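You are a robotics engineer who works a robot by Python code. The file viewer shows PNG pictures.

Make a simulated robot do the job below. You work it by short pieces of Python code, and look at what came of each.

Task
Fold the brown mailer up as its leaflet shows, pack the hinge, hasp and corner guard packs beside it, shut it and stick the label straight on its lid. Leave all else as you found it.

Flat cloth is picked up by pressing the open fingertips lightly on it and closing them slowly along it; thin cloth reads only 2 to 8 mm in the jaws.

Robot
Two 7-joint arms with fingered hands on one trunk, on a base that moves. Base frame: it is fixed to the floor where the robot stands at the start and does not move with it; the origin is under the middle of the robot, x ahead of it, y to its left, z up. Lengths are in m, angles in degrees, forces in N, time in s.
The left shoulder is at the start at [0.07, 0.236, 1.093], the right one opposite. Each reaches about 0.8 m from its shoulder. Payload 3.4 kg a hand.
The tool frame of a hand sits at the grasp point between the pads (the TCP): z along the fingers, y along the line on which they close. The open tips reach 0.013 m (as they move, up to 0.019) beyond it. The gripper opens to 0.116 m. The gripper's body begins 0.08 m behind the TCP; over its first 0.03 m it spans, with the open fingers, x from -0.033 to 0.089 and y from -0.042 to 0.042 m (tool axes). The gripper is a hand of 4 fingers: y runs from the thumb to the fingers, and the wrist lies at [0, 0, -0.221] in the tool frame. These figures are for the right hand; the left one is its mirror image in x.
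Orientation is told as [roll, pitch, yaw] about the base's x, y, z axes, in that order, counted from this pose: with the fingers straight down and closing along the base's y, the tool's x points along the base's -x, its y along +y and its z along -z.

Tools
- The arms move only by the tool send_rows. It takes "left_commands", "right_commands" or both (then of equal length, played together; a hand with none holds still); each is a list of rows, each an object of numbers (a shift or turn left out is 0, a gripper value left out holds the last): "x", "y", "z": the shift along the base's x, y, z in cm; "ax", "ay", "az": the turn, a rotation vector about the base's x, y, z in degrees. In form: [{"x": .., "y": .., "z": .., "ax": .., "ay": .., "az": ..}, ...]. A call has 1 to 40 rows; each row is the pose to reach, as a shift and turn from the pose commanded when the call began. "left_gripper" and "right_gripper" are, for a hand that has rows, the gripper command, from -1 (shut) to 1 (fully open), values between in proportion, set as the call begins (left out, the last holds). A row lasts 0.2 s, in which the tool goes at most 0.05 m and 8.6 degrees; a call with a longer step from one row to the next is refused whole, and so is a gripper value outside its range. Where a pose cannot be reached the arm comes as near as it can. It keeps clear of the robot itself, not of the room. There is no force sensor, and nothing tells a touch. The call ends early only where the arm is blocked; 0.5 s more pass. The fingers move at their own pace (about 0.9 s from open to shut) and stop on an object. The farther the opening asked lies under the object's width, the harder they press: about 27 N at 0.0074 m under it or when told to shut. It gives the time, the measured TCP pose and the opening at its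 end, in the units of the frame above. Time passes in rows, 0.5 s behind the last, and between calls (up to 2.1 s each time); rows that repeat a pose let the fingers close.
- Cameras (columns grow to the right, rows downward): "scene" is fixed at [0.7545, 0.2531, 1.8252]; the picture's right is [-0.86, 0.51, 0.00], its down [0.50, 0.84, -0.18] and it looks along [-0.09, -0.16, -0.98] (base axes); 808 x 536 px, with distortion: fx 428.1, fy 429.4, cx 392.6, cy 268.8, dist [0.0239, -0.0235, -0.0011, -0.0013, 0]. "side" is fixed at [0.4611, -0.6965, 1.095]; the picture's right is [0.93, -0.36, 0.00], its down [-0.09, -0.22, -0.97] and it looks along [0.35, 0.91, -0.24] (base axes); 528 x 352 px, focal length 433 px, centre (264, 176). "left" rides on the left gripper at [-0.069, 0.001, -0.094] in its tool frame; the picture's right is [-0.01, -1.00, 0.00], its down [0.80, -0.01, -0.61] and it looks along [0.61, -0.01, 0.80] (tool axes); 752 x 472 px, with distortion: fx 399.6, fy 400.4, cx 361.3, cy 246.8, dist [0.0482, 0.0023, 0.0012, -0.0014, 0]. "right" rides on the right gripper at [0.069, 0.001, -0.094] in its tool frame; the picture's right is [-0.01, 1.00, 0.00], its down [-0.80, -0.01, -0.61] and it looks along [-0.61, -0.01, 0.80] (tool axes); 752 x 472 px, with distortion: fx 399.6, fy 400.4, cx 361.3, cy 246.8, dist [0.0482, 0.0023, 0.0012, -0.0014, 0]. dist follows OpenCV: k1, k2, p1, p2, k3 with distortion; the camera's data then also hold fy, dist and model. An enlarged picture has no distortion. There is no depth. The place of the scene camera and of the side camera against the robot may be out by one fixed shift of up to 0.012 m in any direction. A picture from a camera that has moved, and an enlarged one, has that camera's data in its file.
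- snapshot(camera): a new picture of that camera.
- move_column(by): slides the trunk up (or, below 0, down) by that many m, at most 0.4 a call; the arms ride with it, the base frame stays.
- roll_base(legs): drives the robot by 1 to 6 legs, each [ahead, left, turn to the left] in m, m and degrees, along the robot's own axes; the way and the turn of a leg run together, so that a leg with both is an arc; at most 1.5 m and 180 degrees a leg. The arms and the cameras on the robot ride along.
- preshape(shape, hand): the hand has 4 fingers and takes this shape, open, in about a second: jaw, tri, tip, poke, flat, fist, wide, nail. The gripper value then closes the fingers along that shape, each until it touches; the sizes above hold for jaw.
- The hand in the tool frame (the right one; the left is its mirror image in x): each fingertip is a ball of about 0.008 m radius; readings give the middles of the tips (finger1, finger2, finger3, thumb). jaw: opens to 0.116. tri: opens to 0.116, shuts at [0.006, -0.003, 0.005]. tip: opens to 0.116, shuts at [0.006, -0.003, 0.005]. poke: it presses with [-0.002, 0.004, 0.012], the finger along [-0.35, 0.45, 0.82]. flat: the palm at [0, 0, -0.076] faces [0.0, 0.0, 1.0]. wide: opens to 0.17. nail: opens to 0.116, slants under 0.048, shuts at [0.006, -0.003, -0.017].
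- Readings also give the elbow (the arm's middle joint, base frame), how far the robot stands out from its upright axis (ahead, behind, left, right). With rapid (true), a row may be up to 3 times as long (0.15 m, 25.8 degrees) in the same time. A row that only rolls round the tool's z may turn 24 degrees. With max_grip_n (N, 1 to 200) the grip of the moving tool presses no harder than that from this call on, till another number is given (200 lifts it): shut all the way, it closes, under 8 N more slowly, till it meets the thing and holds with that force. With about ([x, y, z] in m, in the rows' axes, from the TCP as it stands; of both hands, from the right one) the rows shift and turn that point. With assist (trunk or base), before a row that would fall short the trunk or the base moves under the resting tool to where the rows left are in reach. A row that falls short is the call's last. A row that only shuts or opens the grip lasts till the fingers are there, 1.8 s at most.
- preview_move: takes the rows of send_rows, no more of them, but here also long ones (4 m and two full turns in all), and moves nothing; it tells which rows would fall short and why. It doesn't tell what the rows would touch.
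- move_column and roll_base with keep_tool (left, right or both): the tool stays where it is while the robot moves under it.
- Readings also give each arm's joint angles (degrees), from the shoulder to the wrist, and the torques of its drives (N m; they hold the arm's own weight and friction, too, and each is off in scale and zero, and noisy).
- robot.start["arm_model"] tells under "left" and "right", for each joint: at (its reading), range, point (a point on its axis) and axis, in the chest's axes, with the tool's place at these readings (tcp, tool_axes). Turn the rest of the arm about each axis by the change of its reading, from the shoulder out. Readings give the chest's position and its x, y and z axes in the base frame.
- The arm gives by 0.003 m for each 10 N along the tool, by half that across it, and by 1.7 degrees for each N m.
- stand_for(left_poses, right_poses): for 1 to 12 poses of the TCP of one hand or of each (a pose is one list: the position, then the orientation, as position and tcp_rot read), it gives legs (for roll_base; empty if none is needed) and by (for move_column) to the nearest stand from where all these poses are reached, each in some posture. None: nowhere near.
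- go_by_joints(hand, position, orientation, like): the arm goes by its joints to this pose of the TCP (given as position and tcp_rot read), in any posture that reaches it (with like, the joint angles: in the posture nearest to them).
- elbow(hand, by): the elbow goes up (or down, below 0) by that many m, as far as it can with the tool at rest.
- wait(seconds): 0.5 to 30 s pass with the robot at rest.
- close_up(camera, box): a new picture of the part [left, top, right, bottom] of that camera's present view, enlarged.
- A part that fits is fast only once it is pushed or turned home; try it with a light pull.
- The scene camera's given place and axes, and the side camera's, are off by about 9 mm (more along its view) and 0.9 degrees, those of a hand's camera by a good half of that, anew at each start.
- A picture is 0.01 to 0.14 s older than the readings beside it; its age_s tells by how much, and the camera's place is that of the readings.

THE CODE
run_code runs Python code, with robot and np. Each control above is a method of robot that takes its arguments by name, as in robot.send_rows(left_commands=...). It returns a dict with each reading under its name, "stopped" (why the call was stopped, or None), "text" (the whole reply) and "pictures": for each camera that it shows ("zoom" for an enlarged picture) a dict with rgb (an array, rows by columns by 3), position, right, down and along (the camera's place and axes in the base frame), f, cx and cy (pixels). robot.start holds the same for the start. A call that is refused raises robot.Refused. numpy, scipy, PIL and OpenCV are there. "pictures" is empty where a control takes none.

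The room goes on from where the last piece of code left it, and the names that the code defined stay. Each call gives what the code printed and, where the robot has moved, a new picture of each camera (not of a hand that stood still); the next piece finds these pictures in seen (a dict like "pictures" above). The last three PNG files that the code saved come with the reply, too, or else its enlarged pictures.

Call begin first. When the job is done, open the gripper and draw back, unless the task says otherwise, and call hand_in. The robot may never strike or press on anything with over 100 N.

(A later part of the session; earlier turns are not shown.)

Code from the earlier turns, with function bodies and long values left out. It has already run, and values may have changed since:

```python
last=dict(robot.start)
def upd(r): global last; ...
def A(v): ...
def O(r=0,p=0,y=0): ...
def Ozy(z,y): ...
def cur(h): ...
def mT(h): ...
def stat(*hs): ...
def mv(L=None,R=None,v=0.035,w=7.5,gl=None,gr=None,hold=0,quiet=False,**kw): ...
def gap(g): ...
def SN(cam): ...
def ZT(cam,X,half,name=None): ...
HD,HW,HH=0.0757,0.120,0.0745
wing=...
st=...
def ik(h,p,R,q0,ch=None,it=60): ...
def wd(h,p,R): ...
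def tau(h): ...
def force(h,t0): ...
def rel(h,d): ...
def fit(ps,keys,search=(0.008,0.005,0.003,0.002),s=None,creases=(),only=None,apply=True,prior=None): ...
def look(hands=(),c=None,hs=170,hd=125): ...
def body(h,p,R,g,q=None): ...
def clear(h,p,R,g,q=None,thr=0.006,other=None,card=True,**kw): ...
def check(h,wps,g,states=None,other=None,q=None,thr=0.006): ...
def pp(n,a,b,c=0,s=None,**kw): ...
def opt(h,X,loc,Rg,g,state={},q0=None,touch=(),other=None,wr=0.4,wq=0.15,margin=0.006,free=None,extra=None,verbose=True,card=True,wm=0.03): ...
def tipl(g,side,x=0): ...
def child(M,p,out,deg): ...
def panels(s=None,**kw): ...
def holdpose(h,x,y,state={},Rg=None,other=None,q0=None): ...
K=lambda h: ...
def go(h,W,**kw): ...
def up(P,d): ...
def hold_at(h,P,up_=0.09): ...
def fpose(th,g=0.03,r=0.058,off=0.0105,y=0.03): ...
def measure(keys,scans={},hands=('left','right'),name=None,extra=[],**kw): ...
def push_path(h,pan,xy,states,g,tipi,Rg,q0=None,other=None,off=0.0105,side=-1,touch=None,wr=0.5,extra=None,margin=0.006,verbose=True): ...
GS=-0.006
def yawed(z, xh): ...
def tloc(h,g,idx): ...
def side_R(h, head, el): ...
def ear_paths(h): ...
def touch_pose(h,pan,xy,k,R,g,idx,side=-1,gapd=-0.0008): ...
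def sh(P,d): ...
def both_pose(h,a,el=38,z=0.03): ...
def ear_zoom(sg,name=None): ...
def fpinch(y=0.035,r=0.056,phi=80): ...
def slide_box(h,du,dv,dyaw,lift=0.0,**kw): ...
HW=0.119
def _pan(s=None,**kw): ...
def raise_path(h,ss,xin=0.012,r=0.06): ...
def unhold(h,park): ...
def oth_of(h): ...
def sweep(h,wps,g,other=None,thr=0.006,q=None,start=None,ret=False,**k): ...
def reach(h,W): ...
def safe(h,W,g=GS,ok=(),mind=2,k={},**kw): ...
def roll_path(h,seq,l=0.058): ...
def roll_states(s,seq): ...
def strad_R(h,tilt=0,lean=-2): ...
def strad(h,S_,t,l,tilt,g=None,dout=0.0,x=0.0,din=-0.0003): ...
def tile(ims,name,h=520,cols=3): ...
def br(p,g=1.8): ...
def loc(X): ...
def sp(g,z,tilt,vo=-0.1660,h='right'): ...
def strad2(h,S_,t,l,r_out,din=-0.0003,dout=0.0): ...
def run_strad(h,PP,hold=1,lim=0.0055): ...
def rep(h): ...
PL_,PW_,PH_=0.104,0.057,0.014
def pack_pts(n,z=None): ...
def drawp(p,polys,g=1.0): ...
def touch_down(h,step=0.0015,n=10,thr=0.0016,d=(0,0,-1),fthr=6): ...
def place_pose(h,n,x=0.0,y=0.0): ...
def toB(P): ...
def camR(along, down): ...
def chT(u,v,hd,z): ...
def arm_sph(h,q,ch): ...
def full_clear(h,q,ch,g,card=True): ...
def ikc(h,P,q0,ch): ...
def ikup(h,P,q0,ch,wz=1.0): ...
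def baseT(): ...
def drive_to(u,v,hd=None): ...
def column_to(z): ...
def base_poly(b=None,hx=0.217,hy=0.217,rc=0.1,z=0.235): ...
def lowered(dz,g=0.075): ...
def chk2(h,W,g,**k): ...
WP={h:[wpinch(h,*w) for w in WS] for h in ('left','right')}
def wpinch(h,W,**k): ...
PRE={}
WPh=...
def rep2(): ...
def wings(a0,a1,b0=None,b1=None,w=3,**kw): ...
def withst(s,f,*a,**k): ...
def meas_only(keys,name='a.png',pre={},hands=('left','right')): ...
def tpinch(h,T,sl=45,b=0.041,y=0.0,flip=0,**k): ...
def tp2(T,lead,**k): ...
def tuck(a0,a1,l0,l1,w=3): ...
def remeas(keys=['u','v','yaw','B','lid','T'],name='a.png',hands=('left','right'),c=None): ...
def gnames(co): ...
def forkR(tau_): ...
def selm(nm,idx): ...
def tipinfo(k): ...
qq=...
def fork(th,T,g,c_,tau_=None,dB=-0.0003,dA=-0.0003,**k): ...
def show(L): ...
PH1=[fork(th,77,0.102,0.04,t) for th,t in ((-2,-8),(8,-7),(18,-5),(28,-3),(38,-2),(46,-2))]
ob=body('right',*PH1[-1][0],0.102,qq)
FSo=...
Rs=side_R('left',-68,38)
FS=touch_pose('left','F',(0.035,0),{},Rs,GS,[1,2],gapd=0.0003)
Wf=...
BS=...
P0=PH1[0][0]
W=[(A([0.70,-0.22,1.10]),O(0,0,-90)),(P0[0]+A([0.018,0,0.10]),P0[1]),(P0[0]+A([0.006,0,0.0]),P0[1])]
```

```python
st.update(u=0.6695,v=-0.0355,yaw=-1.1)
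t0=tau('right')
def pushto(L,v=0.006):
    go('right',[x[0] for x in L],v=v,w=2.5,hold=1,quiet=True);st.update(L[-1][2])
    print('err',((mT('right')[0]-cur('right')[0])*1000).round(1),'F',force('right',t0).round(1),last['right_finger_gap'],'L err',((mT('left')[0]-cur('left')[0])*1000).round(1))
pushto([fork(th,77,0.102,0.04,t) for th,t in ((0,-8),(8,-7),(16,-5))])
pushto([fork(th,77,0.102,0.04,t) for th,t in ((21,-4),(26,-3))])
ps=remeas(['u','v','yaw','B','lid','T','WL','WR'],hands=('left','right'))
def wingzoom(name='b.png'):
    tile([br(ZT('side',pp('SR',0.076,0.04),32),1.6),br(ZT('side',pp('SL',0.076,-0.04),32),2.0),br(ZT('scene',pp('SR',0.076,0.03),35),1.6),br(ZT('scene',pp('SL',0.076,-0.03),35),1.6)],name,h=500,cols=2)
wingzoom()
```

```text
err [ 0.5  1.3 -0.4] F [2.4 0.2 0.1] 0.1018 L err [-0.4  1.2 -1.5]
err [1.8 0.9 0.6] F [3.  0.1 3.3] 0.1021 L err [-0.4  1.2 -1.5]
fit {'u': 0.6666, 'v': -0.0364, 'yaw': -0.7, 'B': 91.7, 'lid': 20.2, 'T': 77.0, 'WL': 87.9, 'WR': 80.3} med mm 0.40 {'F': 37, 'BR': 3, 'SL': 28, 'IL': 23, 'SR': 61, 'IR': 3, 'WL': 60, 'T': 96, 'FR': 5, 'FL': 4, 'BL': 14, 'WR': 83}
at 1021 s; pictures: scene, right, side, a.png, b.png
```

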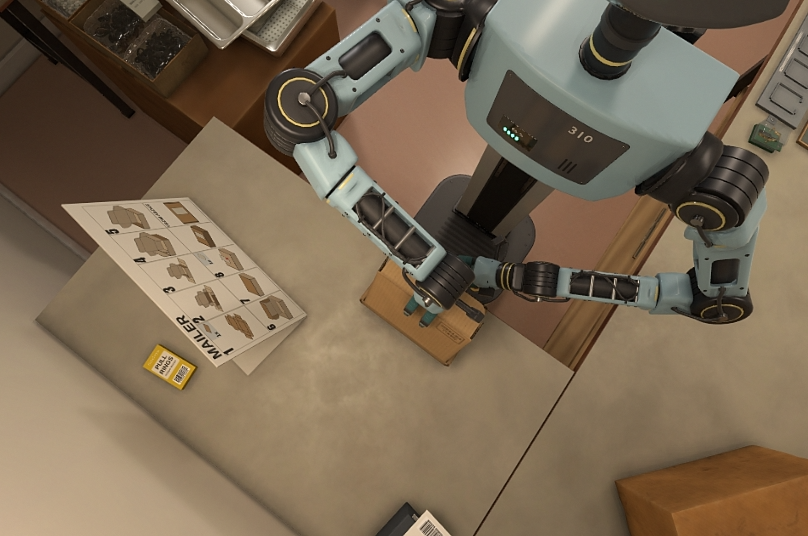

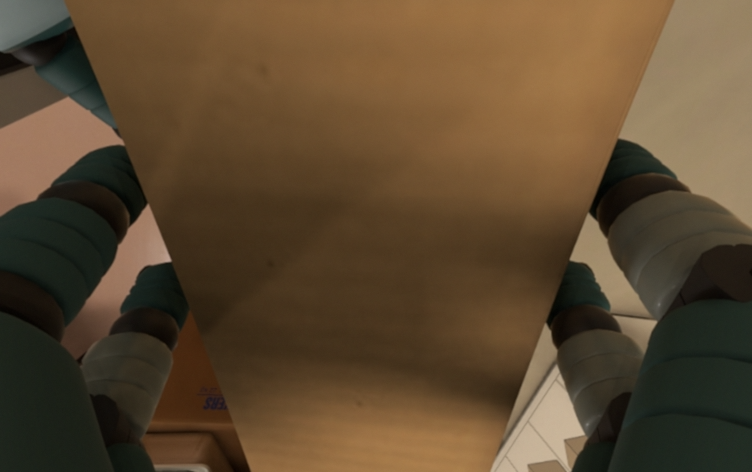

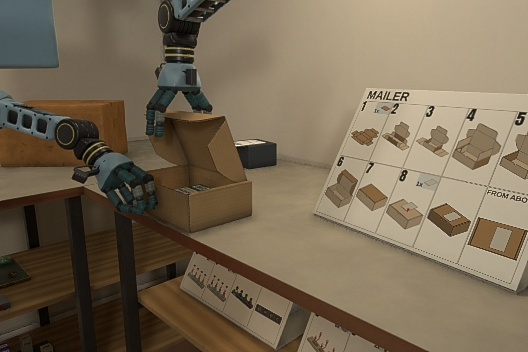

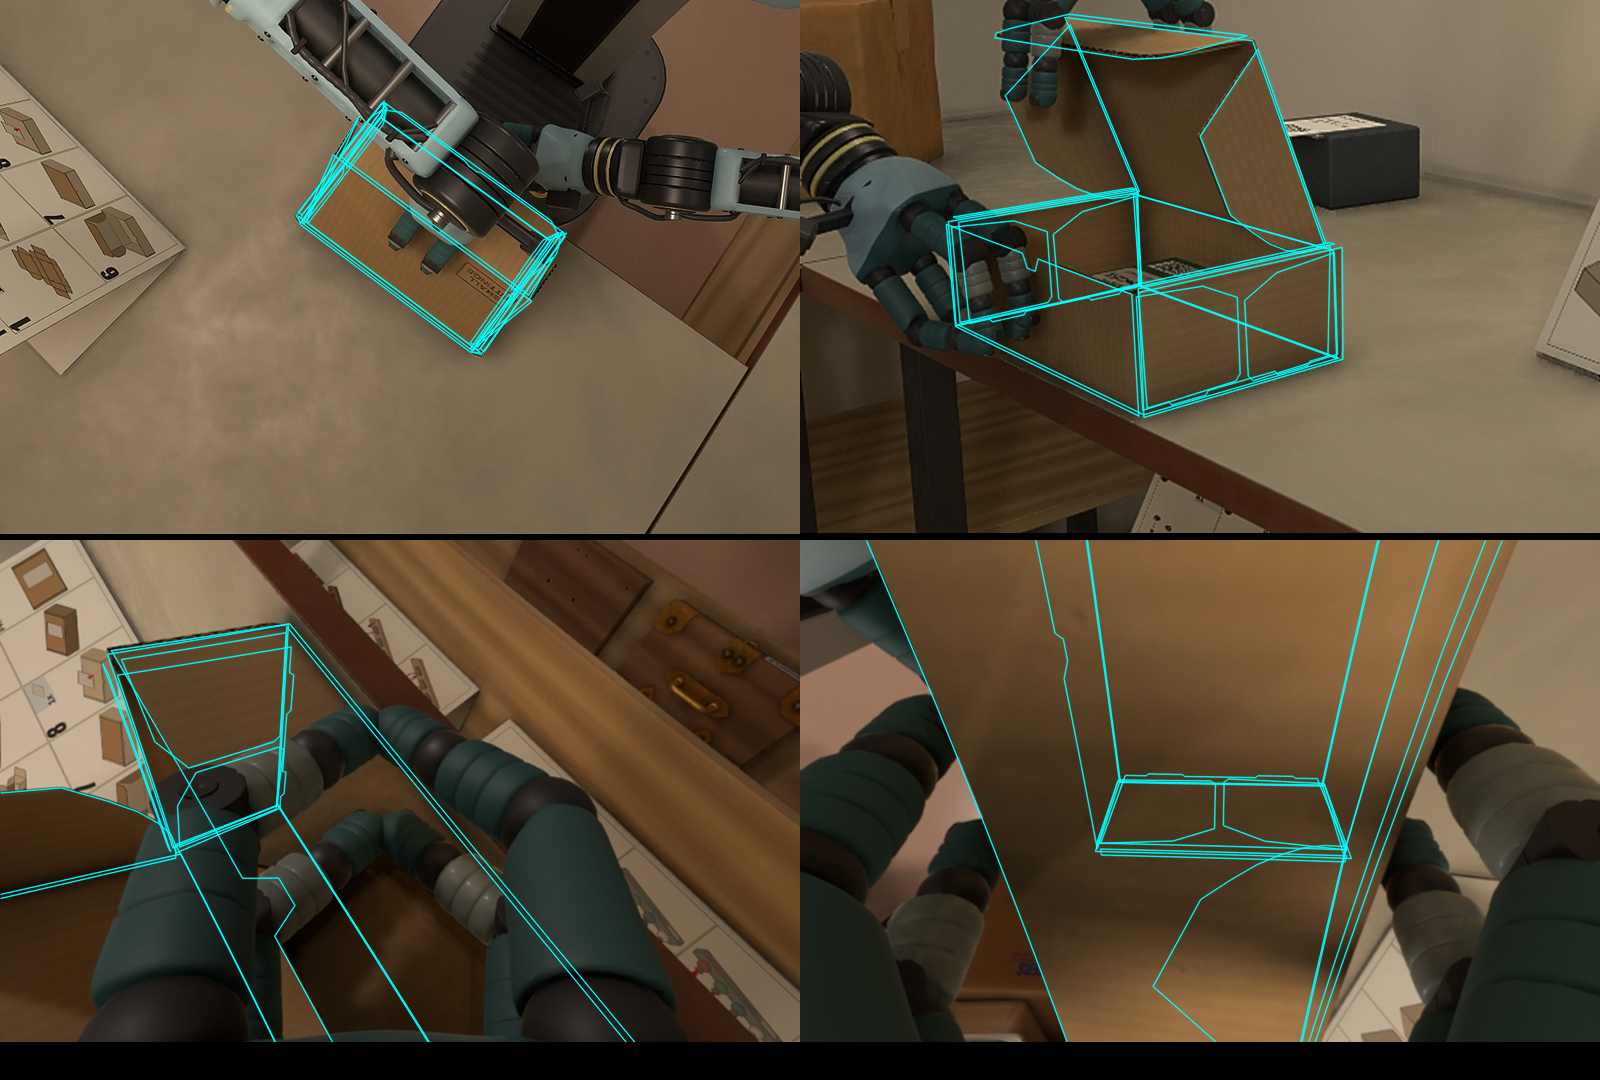

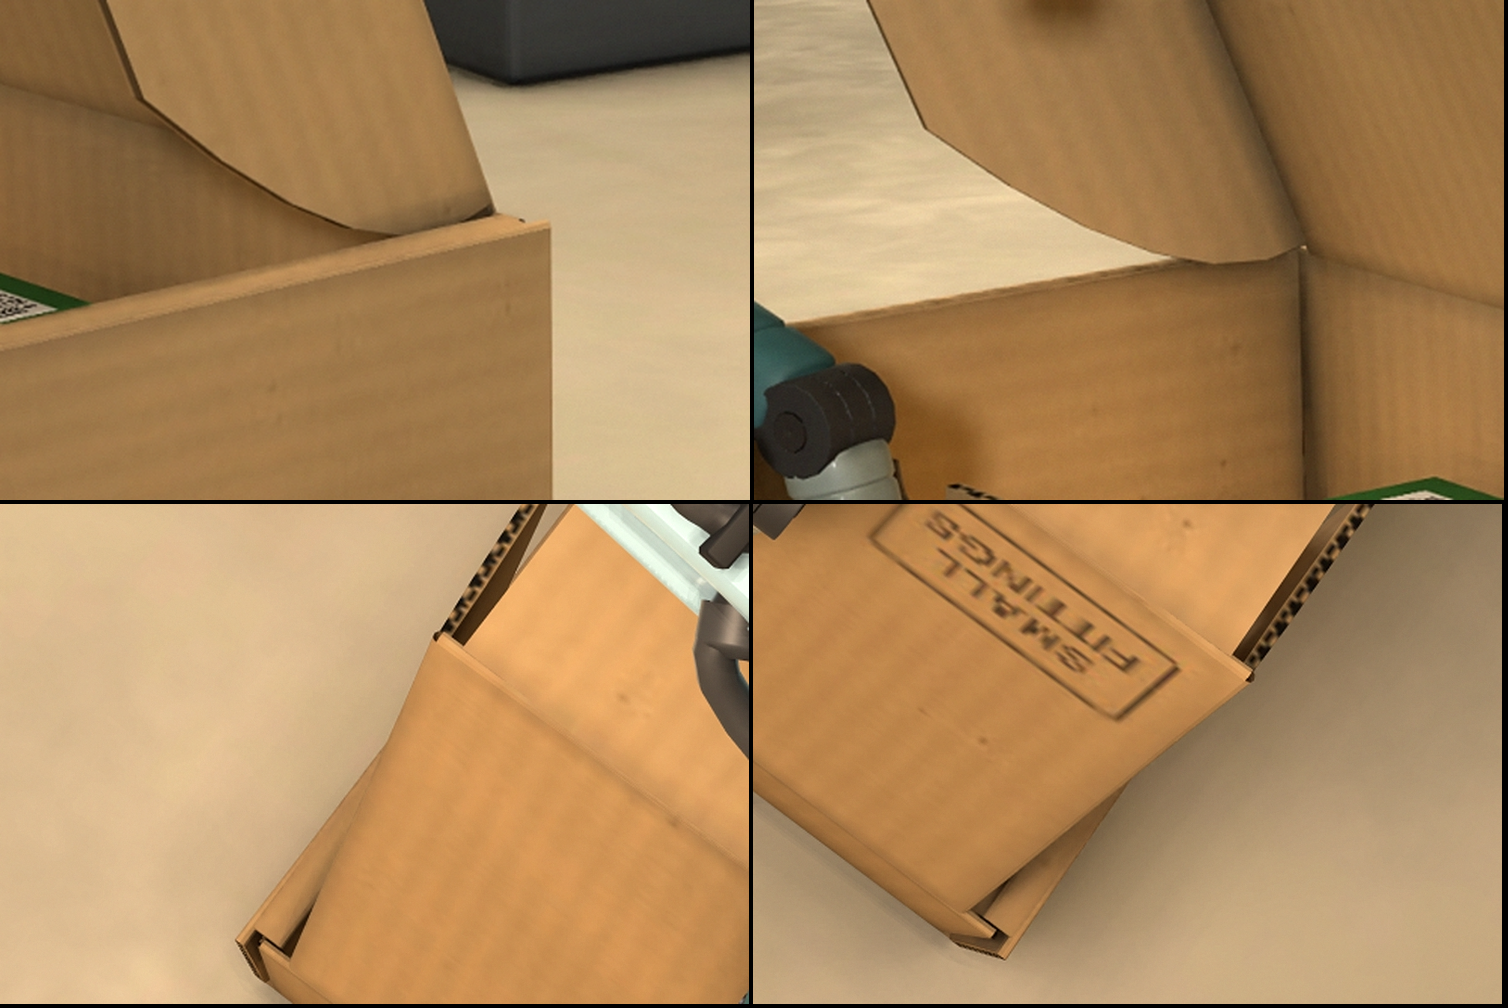

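```python
import inspect
print(st)
print(mT('right'), mT('left'))
```

```text
{'u': np.float64(0.6665981564891658), 'v': np.float64(-0.036375323593190075), 'z': 0.7975, 'yaw': np.float64(-0.6972330415609173), 'pitch': 0, 'roll': 0, 'F': np.float64(89.16666673780304), 'B': np.float64(91.67557109953277), 'FL': np.float64(90.87848347560313), 'FR': 91, 'BL': np.float64(89.83628621988673), 'BR': 91, 'SL': 90, 'SR': 90, 'RL': 90, 'RR': 90, 'IL': 90, 'IR': 90, 'lid': np.float64(20.22910578041884), 'WL': np.float64(87.92506291890598), 'WR': np.float64(80.33396268774835), 'T': np.float64(76.97833431230511), 'hz': 1.0}
(array([ 0.6525, -0.0343,  0.9837]), array([[ 0.0157,  0.9986, -0.0506],
       [ 0.9999, -0.0158, -0.0009],
       [-0.0017, -0.0506, -0.9987]])) (array([ 0.5609, -0.0352,  0.8349]), array([[ 0.9336,  0.2176,  0.2848],
       [ 0.3584, -0.5745, -0.7359],
       [ 0.0035,  0.7891, -0.6143]]))
at 1021 s; pictures: none, as the robot has not moved
```

```python
wingzoom('b.png')
SN('side');SN('right')
tile([SN('side'),SN('right'),SN('left'),SN('scene')],'a.png',h=480,cols=2)
```

```text
at 1021 s; pictures: b.png, a.png
```

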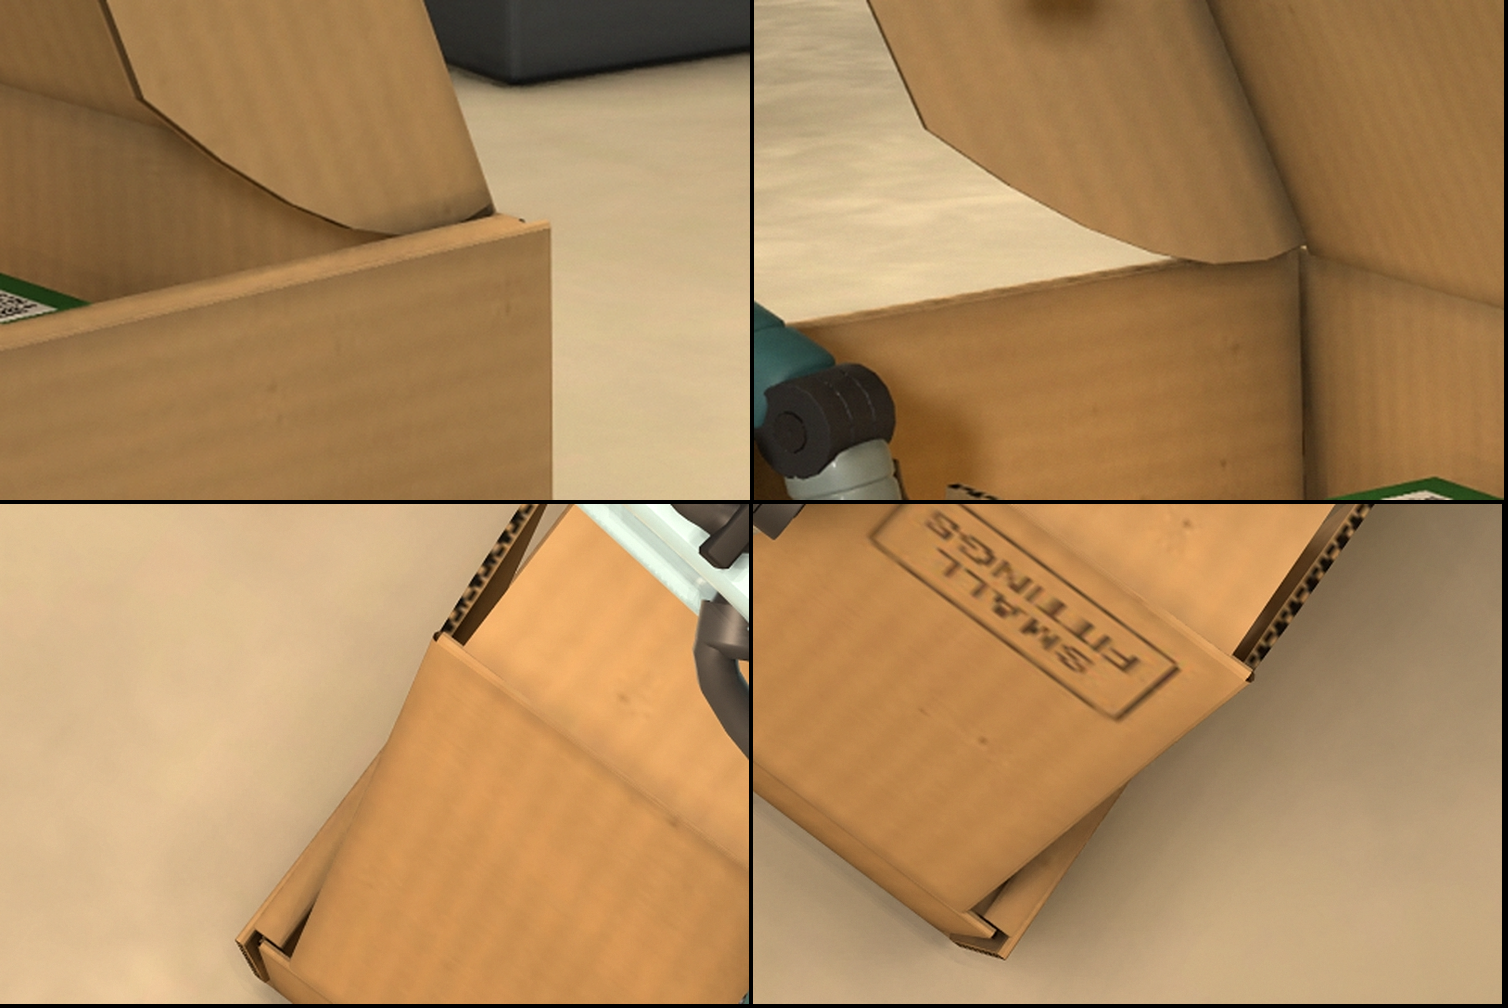

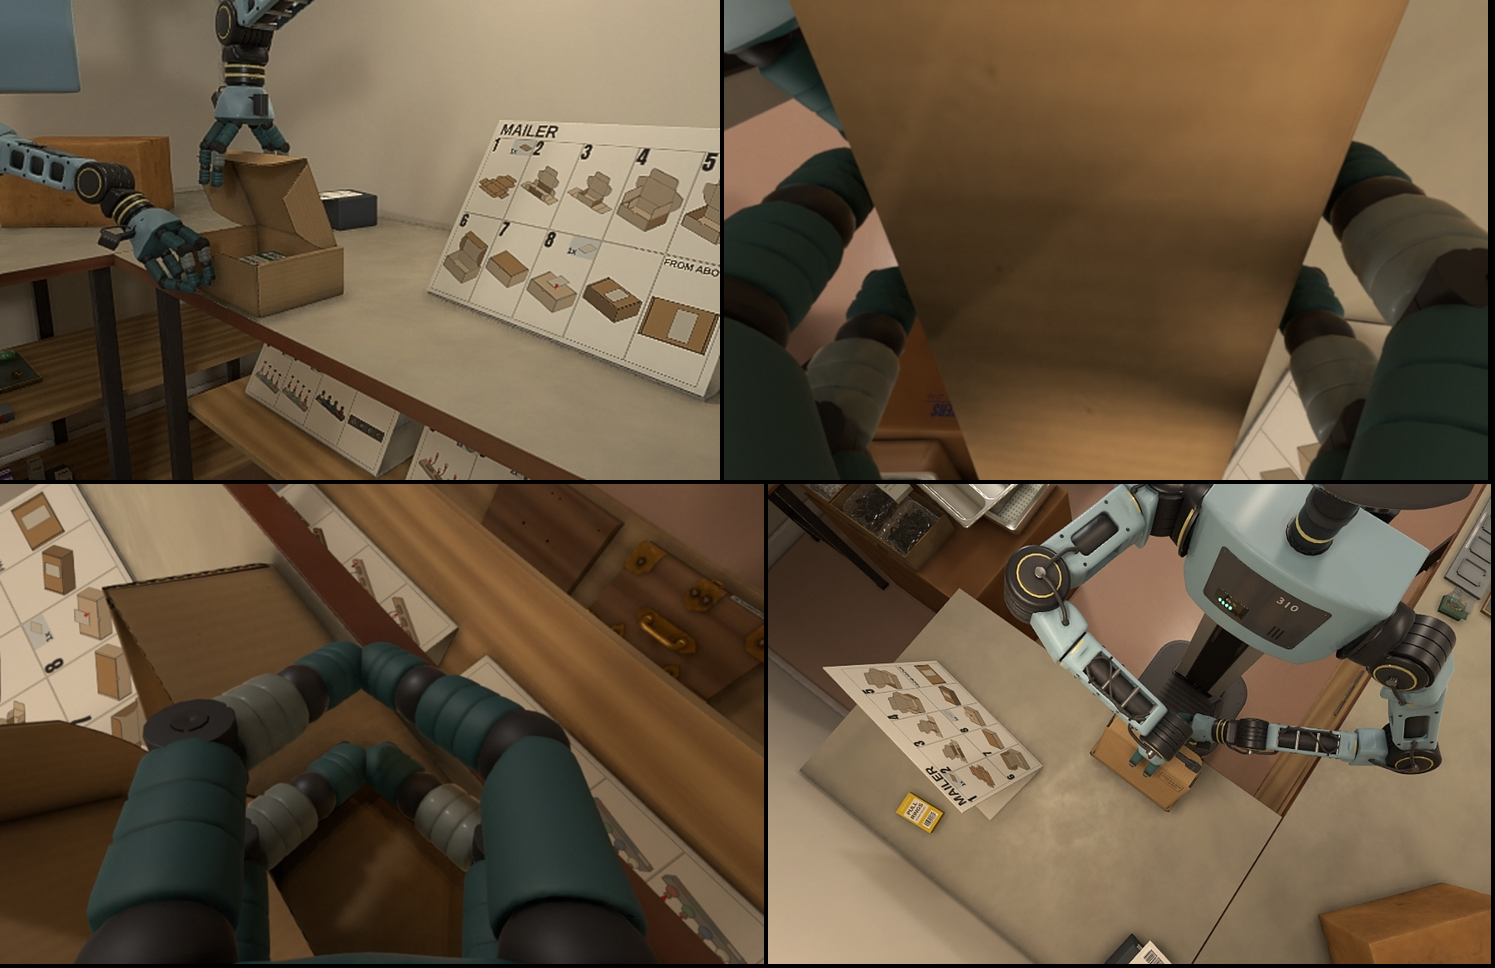

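```python
pushto([fork(29,77,0.102,0.04,-3)])
wingzoom('b.png')
```

```text
err [2.1 1.9 1.9] F [6.2 0.1 7.5] 0.1021 L err [-1.8  1.3 -1.2]
at 1022 s; pictures: scene, right, side, b.png
```

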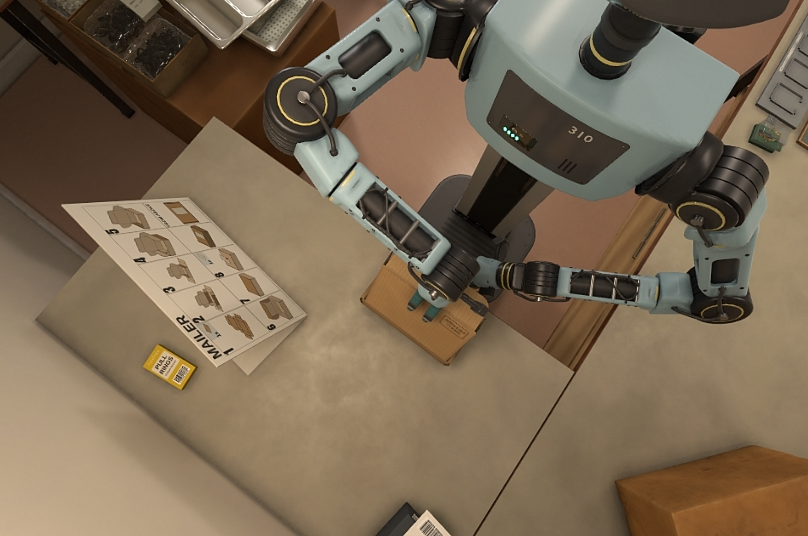

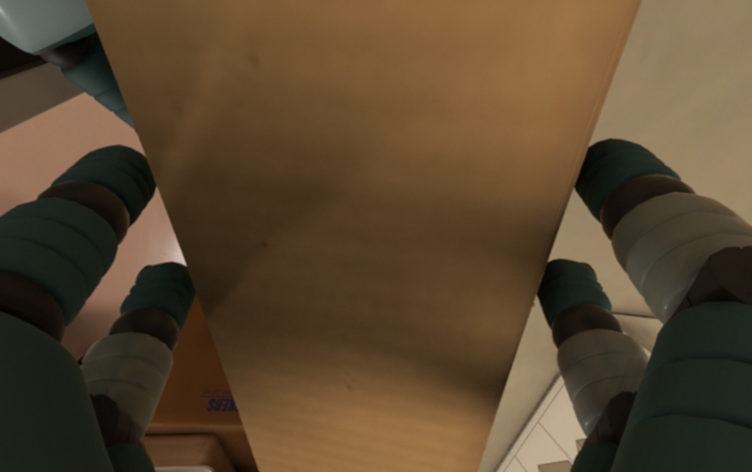

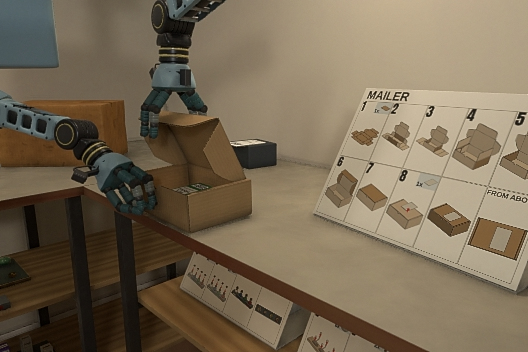

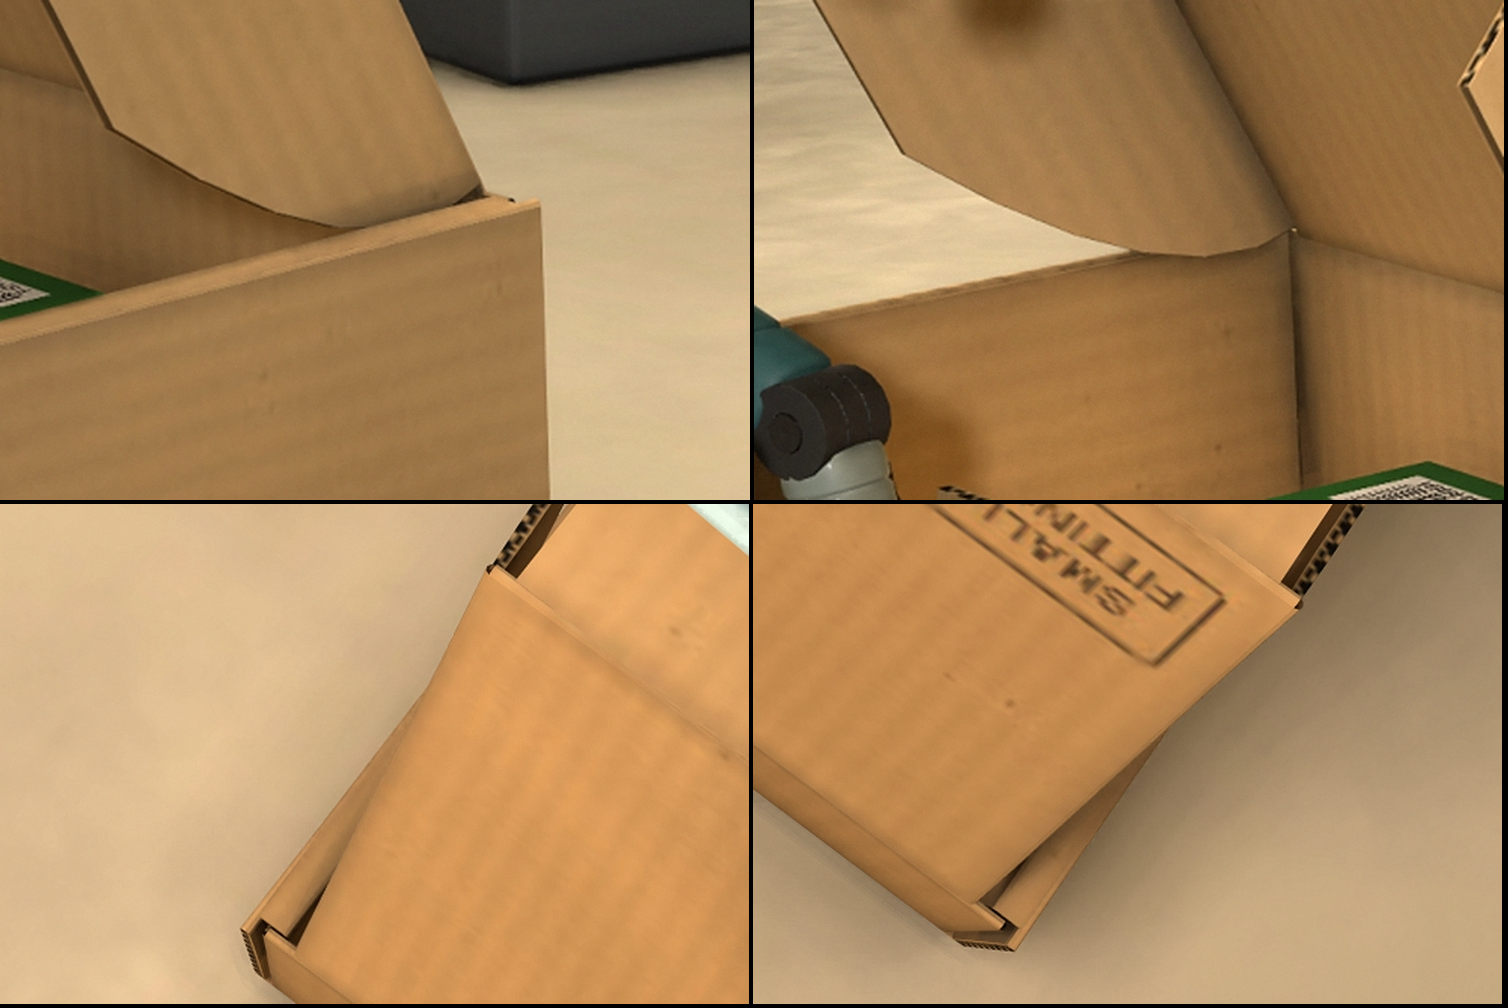

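```python
pushto([fork(24,77,0.102,0.04,-3),fork(19,77,0.102,0.04,-3)],v=0.004)
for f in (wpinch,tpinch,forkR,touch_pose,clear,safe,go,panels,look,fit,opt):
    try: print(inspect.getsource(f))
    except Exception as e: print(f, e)
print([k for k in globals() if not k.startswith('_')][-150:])
```

```text
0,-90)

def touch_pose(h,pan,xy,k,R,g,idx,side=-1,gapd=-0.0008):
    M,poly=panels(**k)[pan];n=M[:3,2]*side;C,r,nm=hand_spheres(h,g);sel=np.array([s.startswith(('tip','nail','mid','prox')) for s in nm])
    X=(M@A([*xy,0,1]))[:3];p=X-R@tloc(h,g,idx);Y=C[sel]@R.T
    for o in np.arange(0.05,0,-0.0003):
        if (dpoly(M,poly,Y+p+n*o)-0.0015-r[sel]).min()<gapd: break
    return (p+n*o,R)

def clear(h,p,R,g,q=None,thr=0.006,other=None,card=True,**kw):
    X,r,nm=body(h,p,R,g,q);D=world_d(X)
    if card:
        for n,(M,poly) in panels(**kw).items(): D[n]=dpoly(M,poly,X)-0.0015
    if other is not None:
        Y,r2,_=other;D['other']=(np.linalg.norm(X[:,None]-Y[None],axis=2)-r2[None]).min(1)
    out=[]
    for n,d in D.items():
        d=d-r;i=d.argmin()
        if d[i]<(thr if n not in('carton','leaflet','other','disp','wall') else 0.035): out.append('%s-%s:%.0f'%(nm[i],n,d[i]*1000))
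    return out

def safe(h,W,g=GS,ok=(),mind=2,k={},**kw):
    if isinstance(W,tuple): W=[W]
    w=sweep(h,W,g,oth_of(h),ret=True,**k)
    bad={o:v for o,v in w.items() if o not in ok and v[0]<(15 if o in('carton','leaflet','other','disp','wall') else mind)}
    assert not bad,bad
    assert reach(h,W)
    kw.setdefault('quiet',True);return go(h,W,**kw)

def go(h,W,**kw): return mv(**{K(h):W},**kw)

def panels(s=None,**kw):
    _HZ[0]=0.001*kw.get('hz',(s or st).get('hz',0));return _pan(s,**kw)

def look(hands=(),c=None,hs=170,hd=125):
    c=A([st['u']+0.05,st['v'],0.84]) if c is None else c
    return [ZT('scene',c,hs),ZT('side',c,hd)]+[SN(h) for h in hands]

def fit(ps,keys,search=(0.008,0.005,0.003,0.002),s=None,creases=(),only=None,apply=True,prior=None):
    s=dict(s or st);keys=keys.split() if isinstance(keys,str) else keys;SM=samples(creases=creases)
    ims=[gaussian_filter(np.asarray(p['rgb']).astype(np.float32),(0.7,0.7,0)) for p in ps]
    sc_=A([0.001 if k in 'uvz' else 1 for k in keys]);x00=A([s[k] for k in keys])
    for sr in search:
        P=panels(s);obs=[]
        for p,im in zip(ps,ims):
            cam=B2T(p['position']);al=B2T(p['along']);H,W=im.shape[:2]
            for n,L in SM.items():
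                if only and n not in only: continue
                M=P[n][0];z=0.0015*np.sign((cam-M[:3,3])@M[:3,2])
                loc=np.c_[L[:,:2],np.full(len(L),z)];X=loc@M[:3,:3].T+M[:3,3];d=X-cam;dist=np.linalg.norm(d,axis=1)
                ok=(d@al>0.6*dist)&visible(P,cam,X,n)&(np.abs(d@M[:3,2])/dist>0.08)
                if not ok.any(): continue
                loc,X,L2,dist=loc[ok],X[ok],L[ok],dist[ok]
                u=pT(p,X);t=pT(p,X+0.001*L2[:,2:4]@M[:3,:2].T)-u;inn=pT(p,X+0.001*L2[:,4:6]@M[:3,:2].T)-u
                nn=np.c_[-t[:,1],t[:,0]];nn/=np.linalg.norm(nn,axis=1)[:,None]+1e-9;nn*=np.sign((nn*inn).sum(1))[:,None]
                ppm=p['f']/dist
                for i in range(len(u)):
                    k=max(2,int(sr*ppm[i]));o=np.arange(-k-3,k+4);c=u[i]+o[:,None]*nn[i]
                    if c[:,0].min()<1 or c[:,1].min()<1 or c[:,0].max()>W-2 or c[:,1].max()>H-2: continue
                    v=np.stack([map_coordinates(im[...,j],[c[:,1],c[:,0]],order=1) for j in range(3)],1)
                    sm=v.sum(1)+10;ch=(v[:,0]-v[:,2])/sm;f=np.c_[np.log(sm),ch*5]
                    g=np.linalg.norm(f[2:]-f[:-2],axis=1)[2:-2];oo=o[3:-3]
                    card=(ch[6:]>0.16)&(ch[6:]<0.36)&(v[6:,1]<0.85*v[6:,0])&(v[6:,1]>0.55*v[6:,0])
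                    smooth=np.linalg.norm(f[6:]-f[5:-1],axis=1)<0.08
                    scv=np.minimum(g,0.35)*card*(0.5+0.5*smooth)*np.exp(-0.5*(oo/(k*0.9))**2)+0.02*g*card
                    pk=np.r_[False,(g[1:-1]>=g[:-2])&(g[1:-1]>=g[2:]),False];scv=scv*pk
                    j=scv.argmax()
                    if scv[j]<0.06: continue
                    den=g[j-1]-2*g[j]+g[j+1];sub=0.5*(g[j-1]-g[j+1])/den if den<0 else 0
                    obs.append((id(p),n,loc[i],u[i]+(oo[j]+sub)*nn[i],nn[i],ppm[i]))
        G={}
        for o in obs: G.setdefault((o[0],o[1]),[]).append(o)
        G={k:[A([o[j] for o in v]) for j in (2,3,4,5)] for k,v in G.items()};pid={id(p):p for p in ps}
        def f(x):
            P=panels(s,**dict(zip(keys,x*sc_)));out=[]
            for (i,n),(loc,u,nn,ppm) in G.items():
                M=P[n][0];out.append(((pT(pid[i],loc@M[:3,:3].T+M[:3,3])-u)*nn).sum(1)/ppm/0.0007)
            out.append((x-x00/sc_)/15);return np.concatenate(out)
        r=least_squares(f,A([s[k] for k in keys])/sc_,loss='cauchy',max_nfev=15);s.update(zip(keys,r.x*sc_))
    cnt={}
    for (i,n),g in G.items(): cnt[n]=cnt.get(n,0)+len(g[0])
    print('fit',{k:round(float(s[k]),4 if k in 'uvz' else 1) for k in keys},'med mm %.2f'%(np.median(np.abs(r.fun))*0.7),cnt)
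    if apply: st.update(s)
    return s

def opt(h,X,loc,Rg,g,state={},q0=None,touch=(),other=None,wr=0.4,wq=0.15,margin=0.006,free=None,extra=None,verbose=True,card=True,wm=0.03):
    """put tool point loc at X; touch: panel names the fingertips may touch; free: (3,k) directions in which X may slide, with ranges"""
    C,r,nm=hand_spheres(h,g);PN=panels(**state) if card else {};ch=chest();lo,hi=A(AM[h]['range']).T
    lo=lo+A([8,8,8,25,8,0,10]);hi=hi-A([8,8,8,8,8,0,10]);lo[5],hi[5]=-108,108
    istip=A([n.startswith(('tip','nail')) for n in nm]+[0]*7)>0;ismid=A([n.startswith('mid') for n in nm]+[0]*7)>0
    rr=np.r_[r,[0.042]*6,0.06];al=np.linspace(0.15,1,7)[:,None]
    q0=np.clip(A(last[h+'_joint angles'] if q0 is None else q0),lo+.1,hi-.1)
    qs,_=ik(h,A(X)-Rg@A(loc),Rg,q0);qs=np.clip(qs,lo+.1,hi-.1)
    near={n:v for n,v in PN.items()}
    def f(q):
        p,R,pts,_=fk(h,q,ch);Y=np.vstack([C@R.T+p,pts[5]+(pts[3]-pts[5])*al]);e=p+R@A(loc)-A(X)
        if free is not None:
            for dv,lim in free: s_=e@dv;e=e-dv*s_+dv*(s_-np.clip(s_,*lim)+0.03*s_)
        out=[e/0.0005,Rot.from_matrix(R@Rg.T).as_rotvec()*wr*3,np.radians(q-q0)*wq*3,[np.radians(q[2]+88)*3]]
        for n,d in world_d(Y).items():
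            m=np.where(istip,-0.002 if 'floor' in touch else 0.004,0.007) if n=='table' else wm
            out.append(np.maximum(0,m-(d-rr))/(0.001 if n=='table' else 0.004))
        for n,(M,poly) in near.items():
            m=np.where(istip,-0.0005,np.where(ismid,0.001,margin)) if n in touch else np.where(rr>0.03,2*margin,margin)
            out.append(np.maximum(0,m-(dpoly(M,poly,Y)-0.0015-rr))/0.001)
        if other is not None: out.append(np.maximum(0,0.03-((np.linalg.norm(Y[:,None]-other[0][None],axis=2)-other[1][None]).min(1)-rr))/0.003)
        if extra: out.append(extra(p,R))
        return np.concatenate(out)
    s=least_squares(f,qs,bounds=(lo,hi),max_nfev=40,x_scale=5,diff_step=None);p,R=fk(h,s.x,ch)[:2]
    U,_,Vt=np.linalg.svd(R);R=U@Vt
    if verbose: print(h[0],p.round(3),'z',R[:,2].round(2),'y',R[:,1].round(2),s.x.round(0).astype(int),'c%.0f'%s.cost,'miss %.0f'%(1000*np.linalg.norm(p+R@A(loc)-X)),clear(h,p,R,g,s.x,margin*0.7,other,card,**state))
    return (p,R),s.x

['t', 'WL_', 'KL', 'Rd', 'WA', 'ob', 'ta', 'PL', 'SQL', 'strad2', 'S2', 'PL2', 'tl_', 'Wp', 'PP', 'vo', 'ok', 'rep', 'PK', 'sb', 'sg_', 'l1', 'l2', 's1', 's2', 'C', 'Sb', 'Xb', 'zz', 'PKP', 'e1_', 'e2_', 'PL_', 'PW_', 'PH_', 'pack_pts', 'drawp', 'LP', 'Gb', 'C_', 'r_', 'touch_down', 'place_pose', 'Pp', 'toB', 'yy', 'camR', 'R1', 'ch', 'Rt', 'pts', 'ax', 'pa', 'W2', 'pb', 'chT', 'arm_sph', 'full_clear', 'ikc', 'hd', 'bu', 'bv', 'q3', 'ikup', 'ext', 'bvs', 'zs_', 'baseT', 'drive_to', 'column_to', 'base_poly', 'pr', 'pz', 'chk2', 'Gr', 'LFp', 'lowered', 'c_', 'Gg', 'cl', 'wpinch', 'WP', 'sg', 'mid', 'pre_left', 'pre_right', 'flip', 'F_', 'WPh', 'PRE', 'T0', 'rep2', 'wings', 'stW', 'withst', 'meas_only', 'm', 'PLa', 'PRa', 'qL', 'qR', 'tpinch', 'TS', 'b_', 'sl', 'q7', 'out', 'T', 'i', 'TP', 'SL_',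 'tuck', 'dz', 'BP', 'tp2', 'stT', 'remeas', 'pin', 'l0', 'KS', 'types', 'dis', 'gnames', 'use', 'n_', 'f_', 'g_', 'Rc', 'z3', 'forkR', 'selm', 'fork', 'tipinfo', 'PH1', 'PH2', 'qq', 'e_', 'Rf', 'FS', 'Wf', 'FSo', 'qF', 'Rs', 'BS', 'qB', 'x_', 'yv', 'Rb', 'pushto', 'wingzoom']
at 1024 s; pictures: scene, right, side
```

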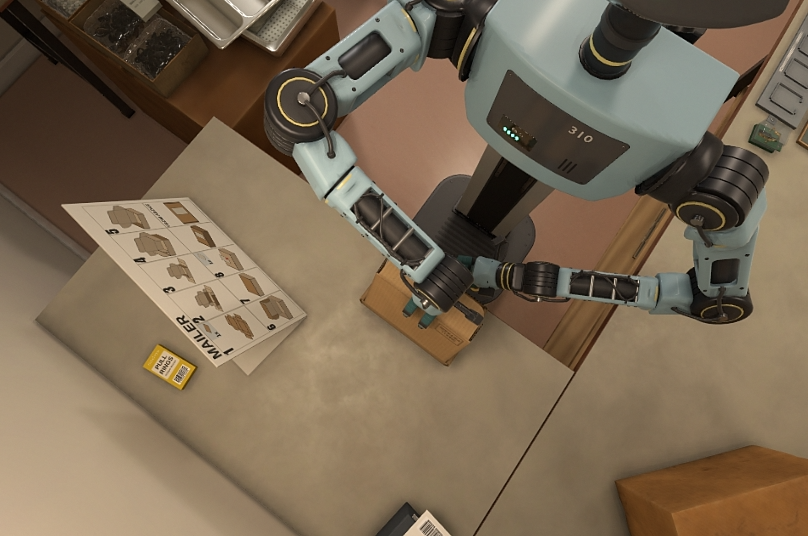

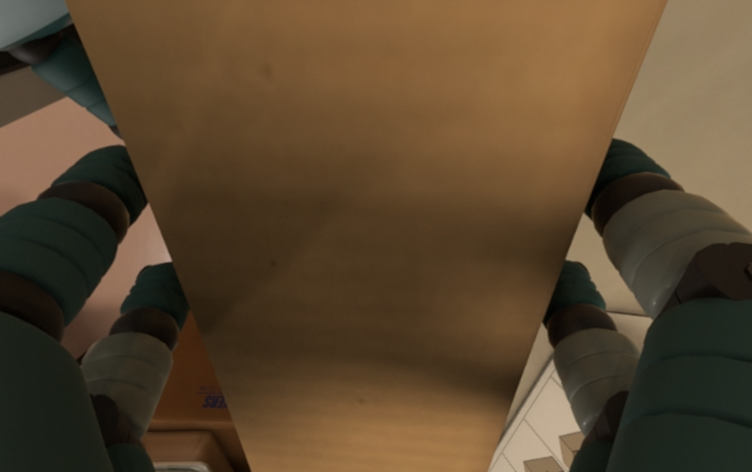

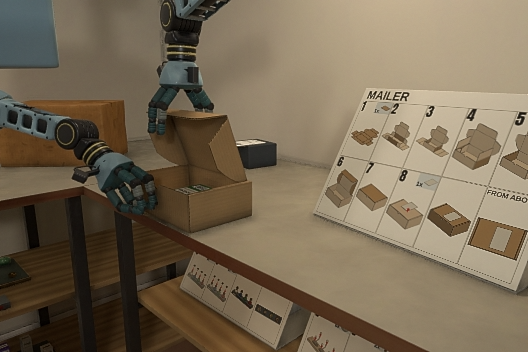

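```python
rep('right')
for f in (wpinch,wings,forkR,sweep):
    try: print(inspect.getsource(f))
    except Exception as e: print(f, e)
print(wing, HD,HW,HH)
print(type(WP),type(WPh),type(PRE))
```

```text
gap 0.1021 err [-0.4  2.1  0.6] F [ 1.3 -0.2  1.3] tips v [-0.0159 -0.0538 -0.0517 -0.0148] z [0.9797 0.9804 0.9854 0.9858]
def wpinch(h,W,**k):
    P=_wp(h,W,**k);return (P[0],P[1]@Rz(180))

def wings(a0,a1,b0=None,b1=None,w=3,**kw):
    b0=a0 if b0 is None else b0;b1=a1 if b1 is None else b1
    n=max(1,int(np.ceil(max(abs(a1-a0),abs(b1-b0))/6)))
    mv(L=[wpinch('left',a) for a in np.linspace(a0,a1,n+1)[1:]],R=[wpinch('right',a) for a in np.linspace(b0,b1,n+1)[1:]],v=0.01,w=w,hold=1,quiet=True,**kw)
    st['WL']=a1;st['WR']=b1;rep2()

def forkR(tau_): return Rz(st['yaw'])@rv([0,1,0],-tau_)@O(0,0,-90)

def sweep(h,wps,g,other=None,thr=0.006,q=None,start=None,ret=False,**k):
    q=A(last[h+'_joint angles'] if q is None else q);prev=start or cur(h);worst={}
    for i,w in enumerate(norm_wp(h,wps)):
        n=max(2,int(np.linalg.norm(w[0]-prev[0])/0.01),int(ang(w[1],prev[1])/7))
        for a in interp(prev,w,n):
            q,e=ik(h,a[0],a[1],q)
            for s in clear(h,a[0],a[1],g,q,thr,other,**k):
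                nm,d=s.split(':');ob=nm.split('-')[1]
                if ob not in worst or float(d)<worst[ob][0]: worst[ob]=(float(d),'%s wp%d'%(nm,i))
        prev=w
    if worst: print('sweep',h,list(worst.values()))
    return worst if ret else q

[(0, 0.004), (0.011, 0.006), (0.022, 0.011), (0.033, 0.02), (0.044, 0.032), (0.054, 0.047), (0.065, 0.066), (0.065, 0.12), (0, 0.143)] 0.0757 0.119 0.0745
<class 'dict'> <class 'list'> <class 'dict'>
at 1024 s; pictures: none, as the robot has not moved
```

```python
pushto([fork(12,77,0.102,0.04,-3),fork(5,77,0.102,0.04,-3)],v=0.008)
remeas(['u','v','yaw','B','lid','T','WL','WR'],hands=('left',))
print(PL_,PW_,PH_)
print(check('right',[rel('right',(0.003,0,0.03)),rel('right',(0.003,0,0.09))],0.102))
```

```text
err [ 0.3  1.1 -0.8] F [ 0.6 -0.1  1.2] 0.1025 L err [-0.1  1.2 -1.2]
fit {'u': 0.6672, 'v': -0.0354, 'yaw': -1.0, 'B': 91.1, 'lid': 10.9, 'T': 80.9, 'WL': 88.2, 'WR': 79.2} med mm 0.41 {'F': 44, 'FL': 7, 'SL': 30, 'IL': 26, 'SR': 59, 'IR': 3, 'WL': 65, 'T': 38, 'FR': 6, 'BL': 7, 'BR': 3, 'WR': 79}
0.104 0.057 0.014
0 [ 0.685 -0.037  1.02 ] d 0.427 [ 101   16 -105   97  102  -78   79]  ['tip2-T:5']
1 [ 0.685 -0.037  1.08 ] d 0.428 [ 106   17 -101   96  108  -84   78]  []
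[ 106.2942   16.8281 -100.5025   96.3084  107.9396  -83.5735   77.6868]
at 1025 s; pictures: scene, right, side, a.png
```

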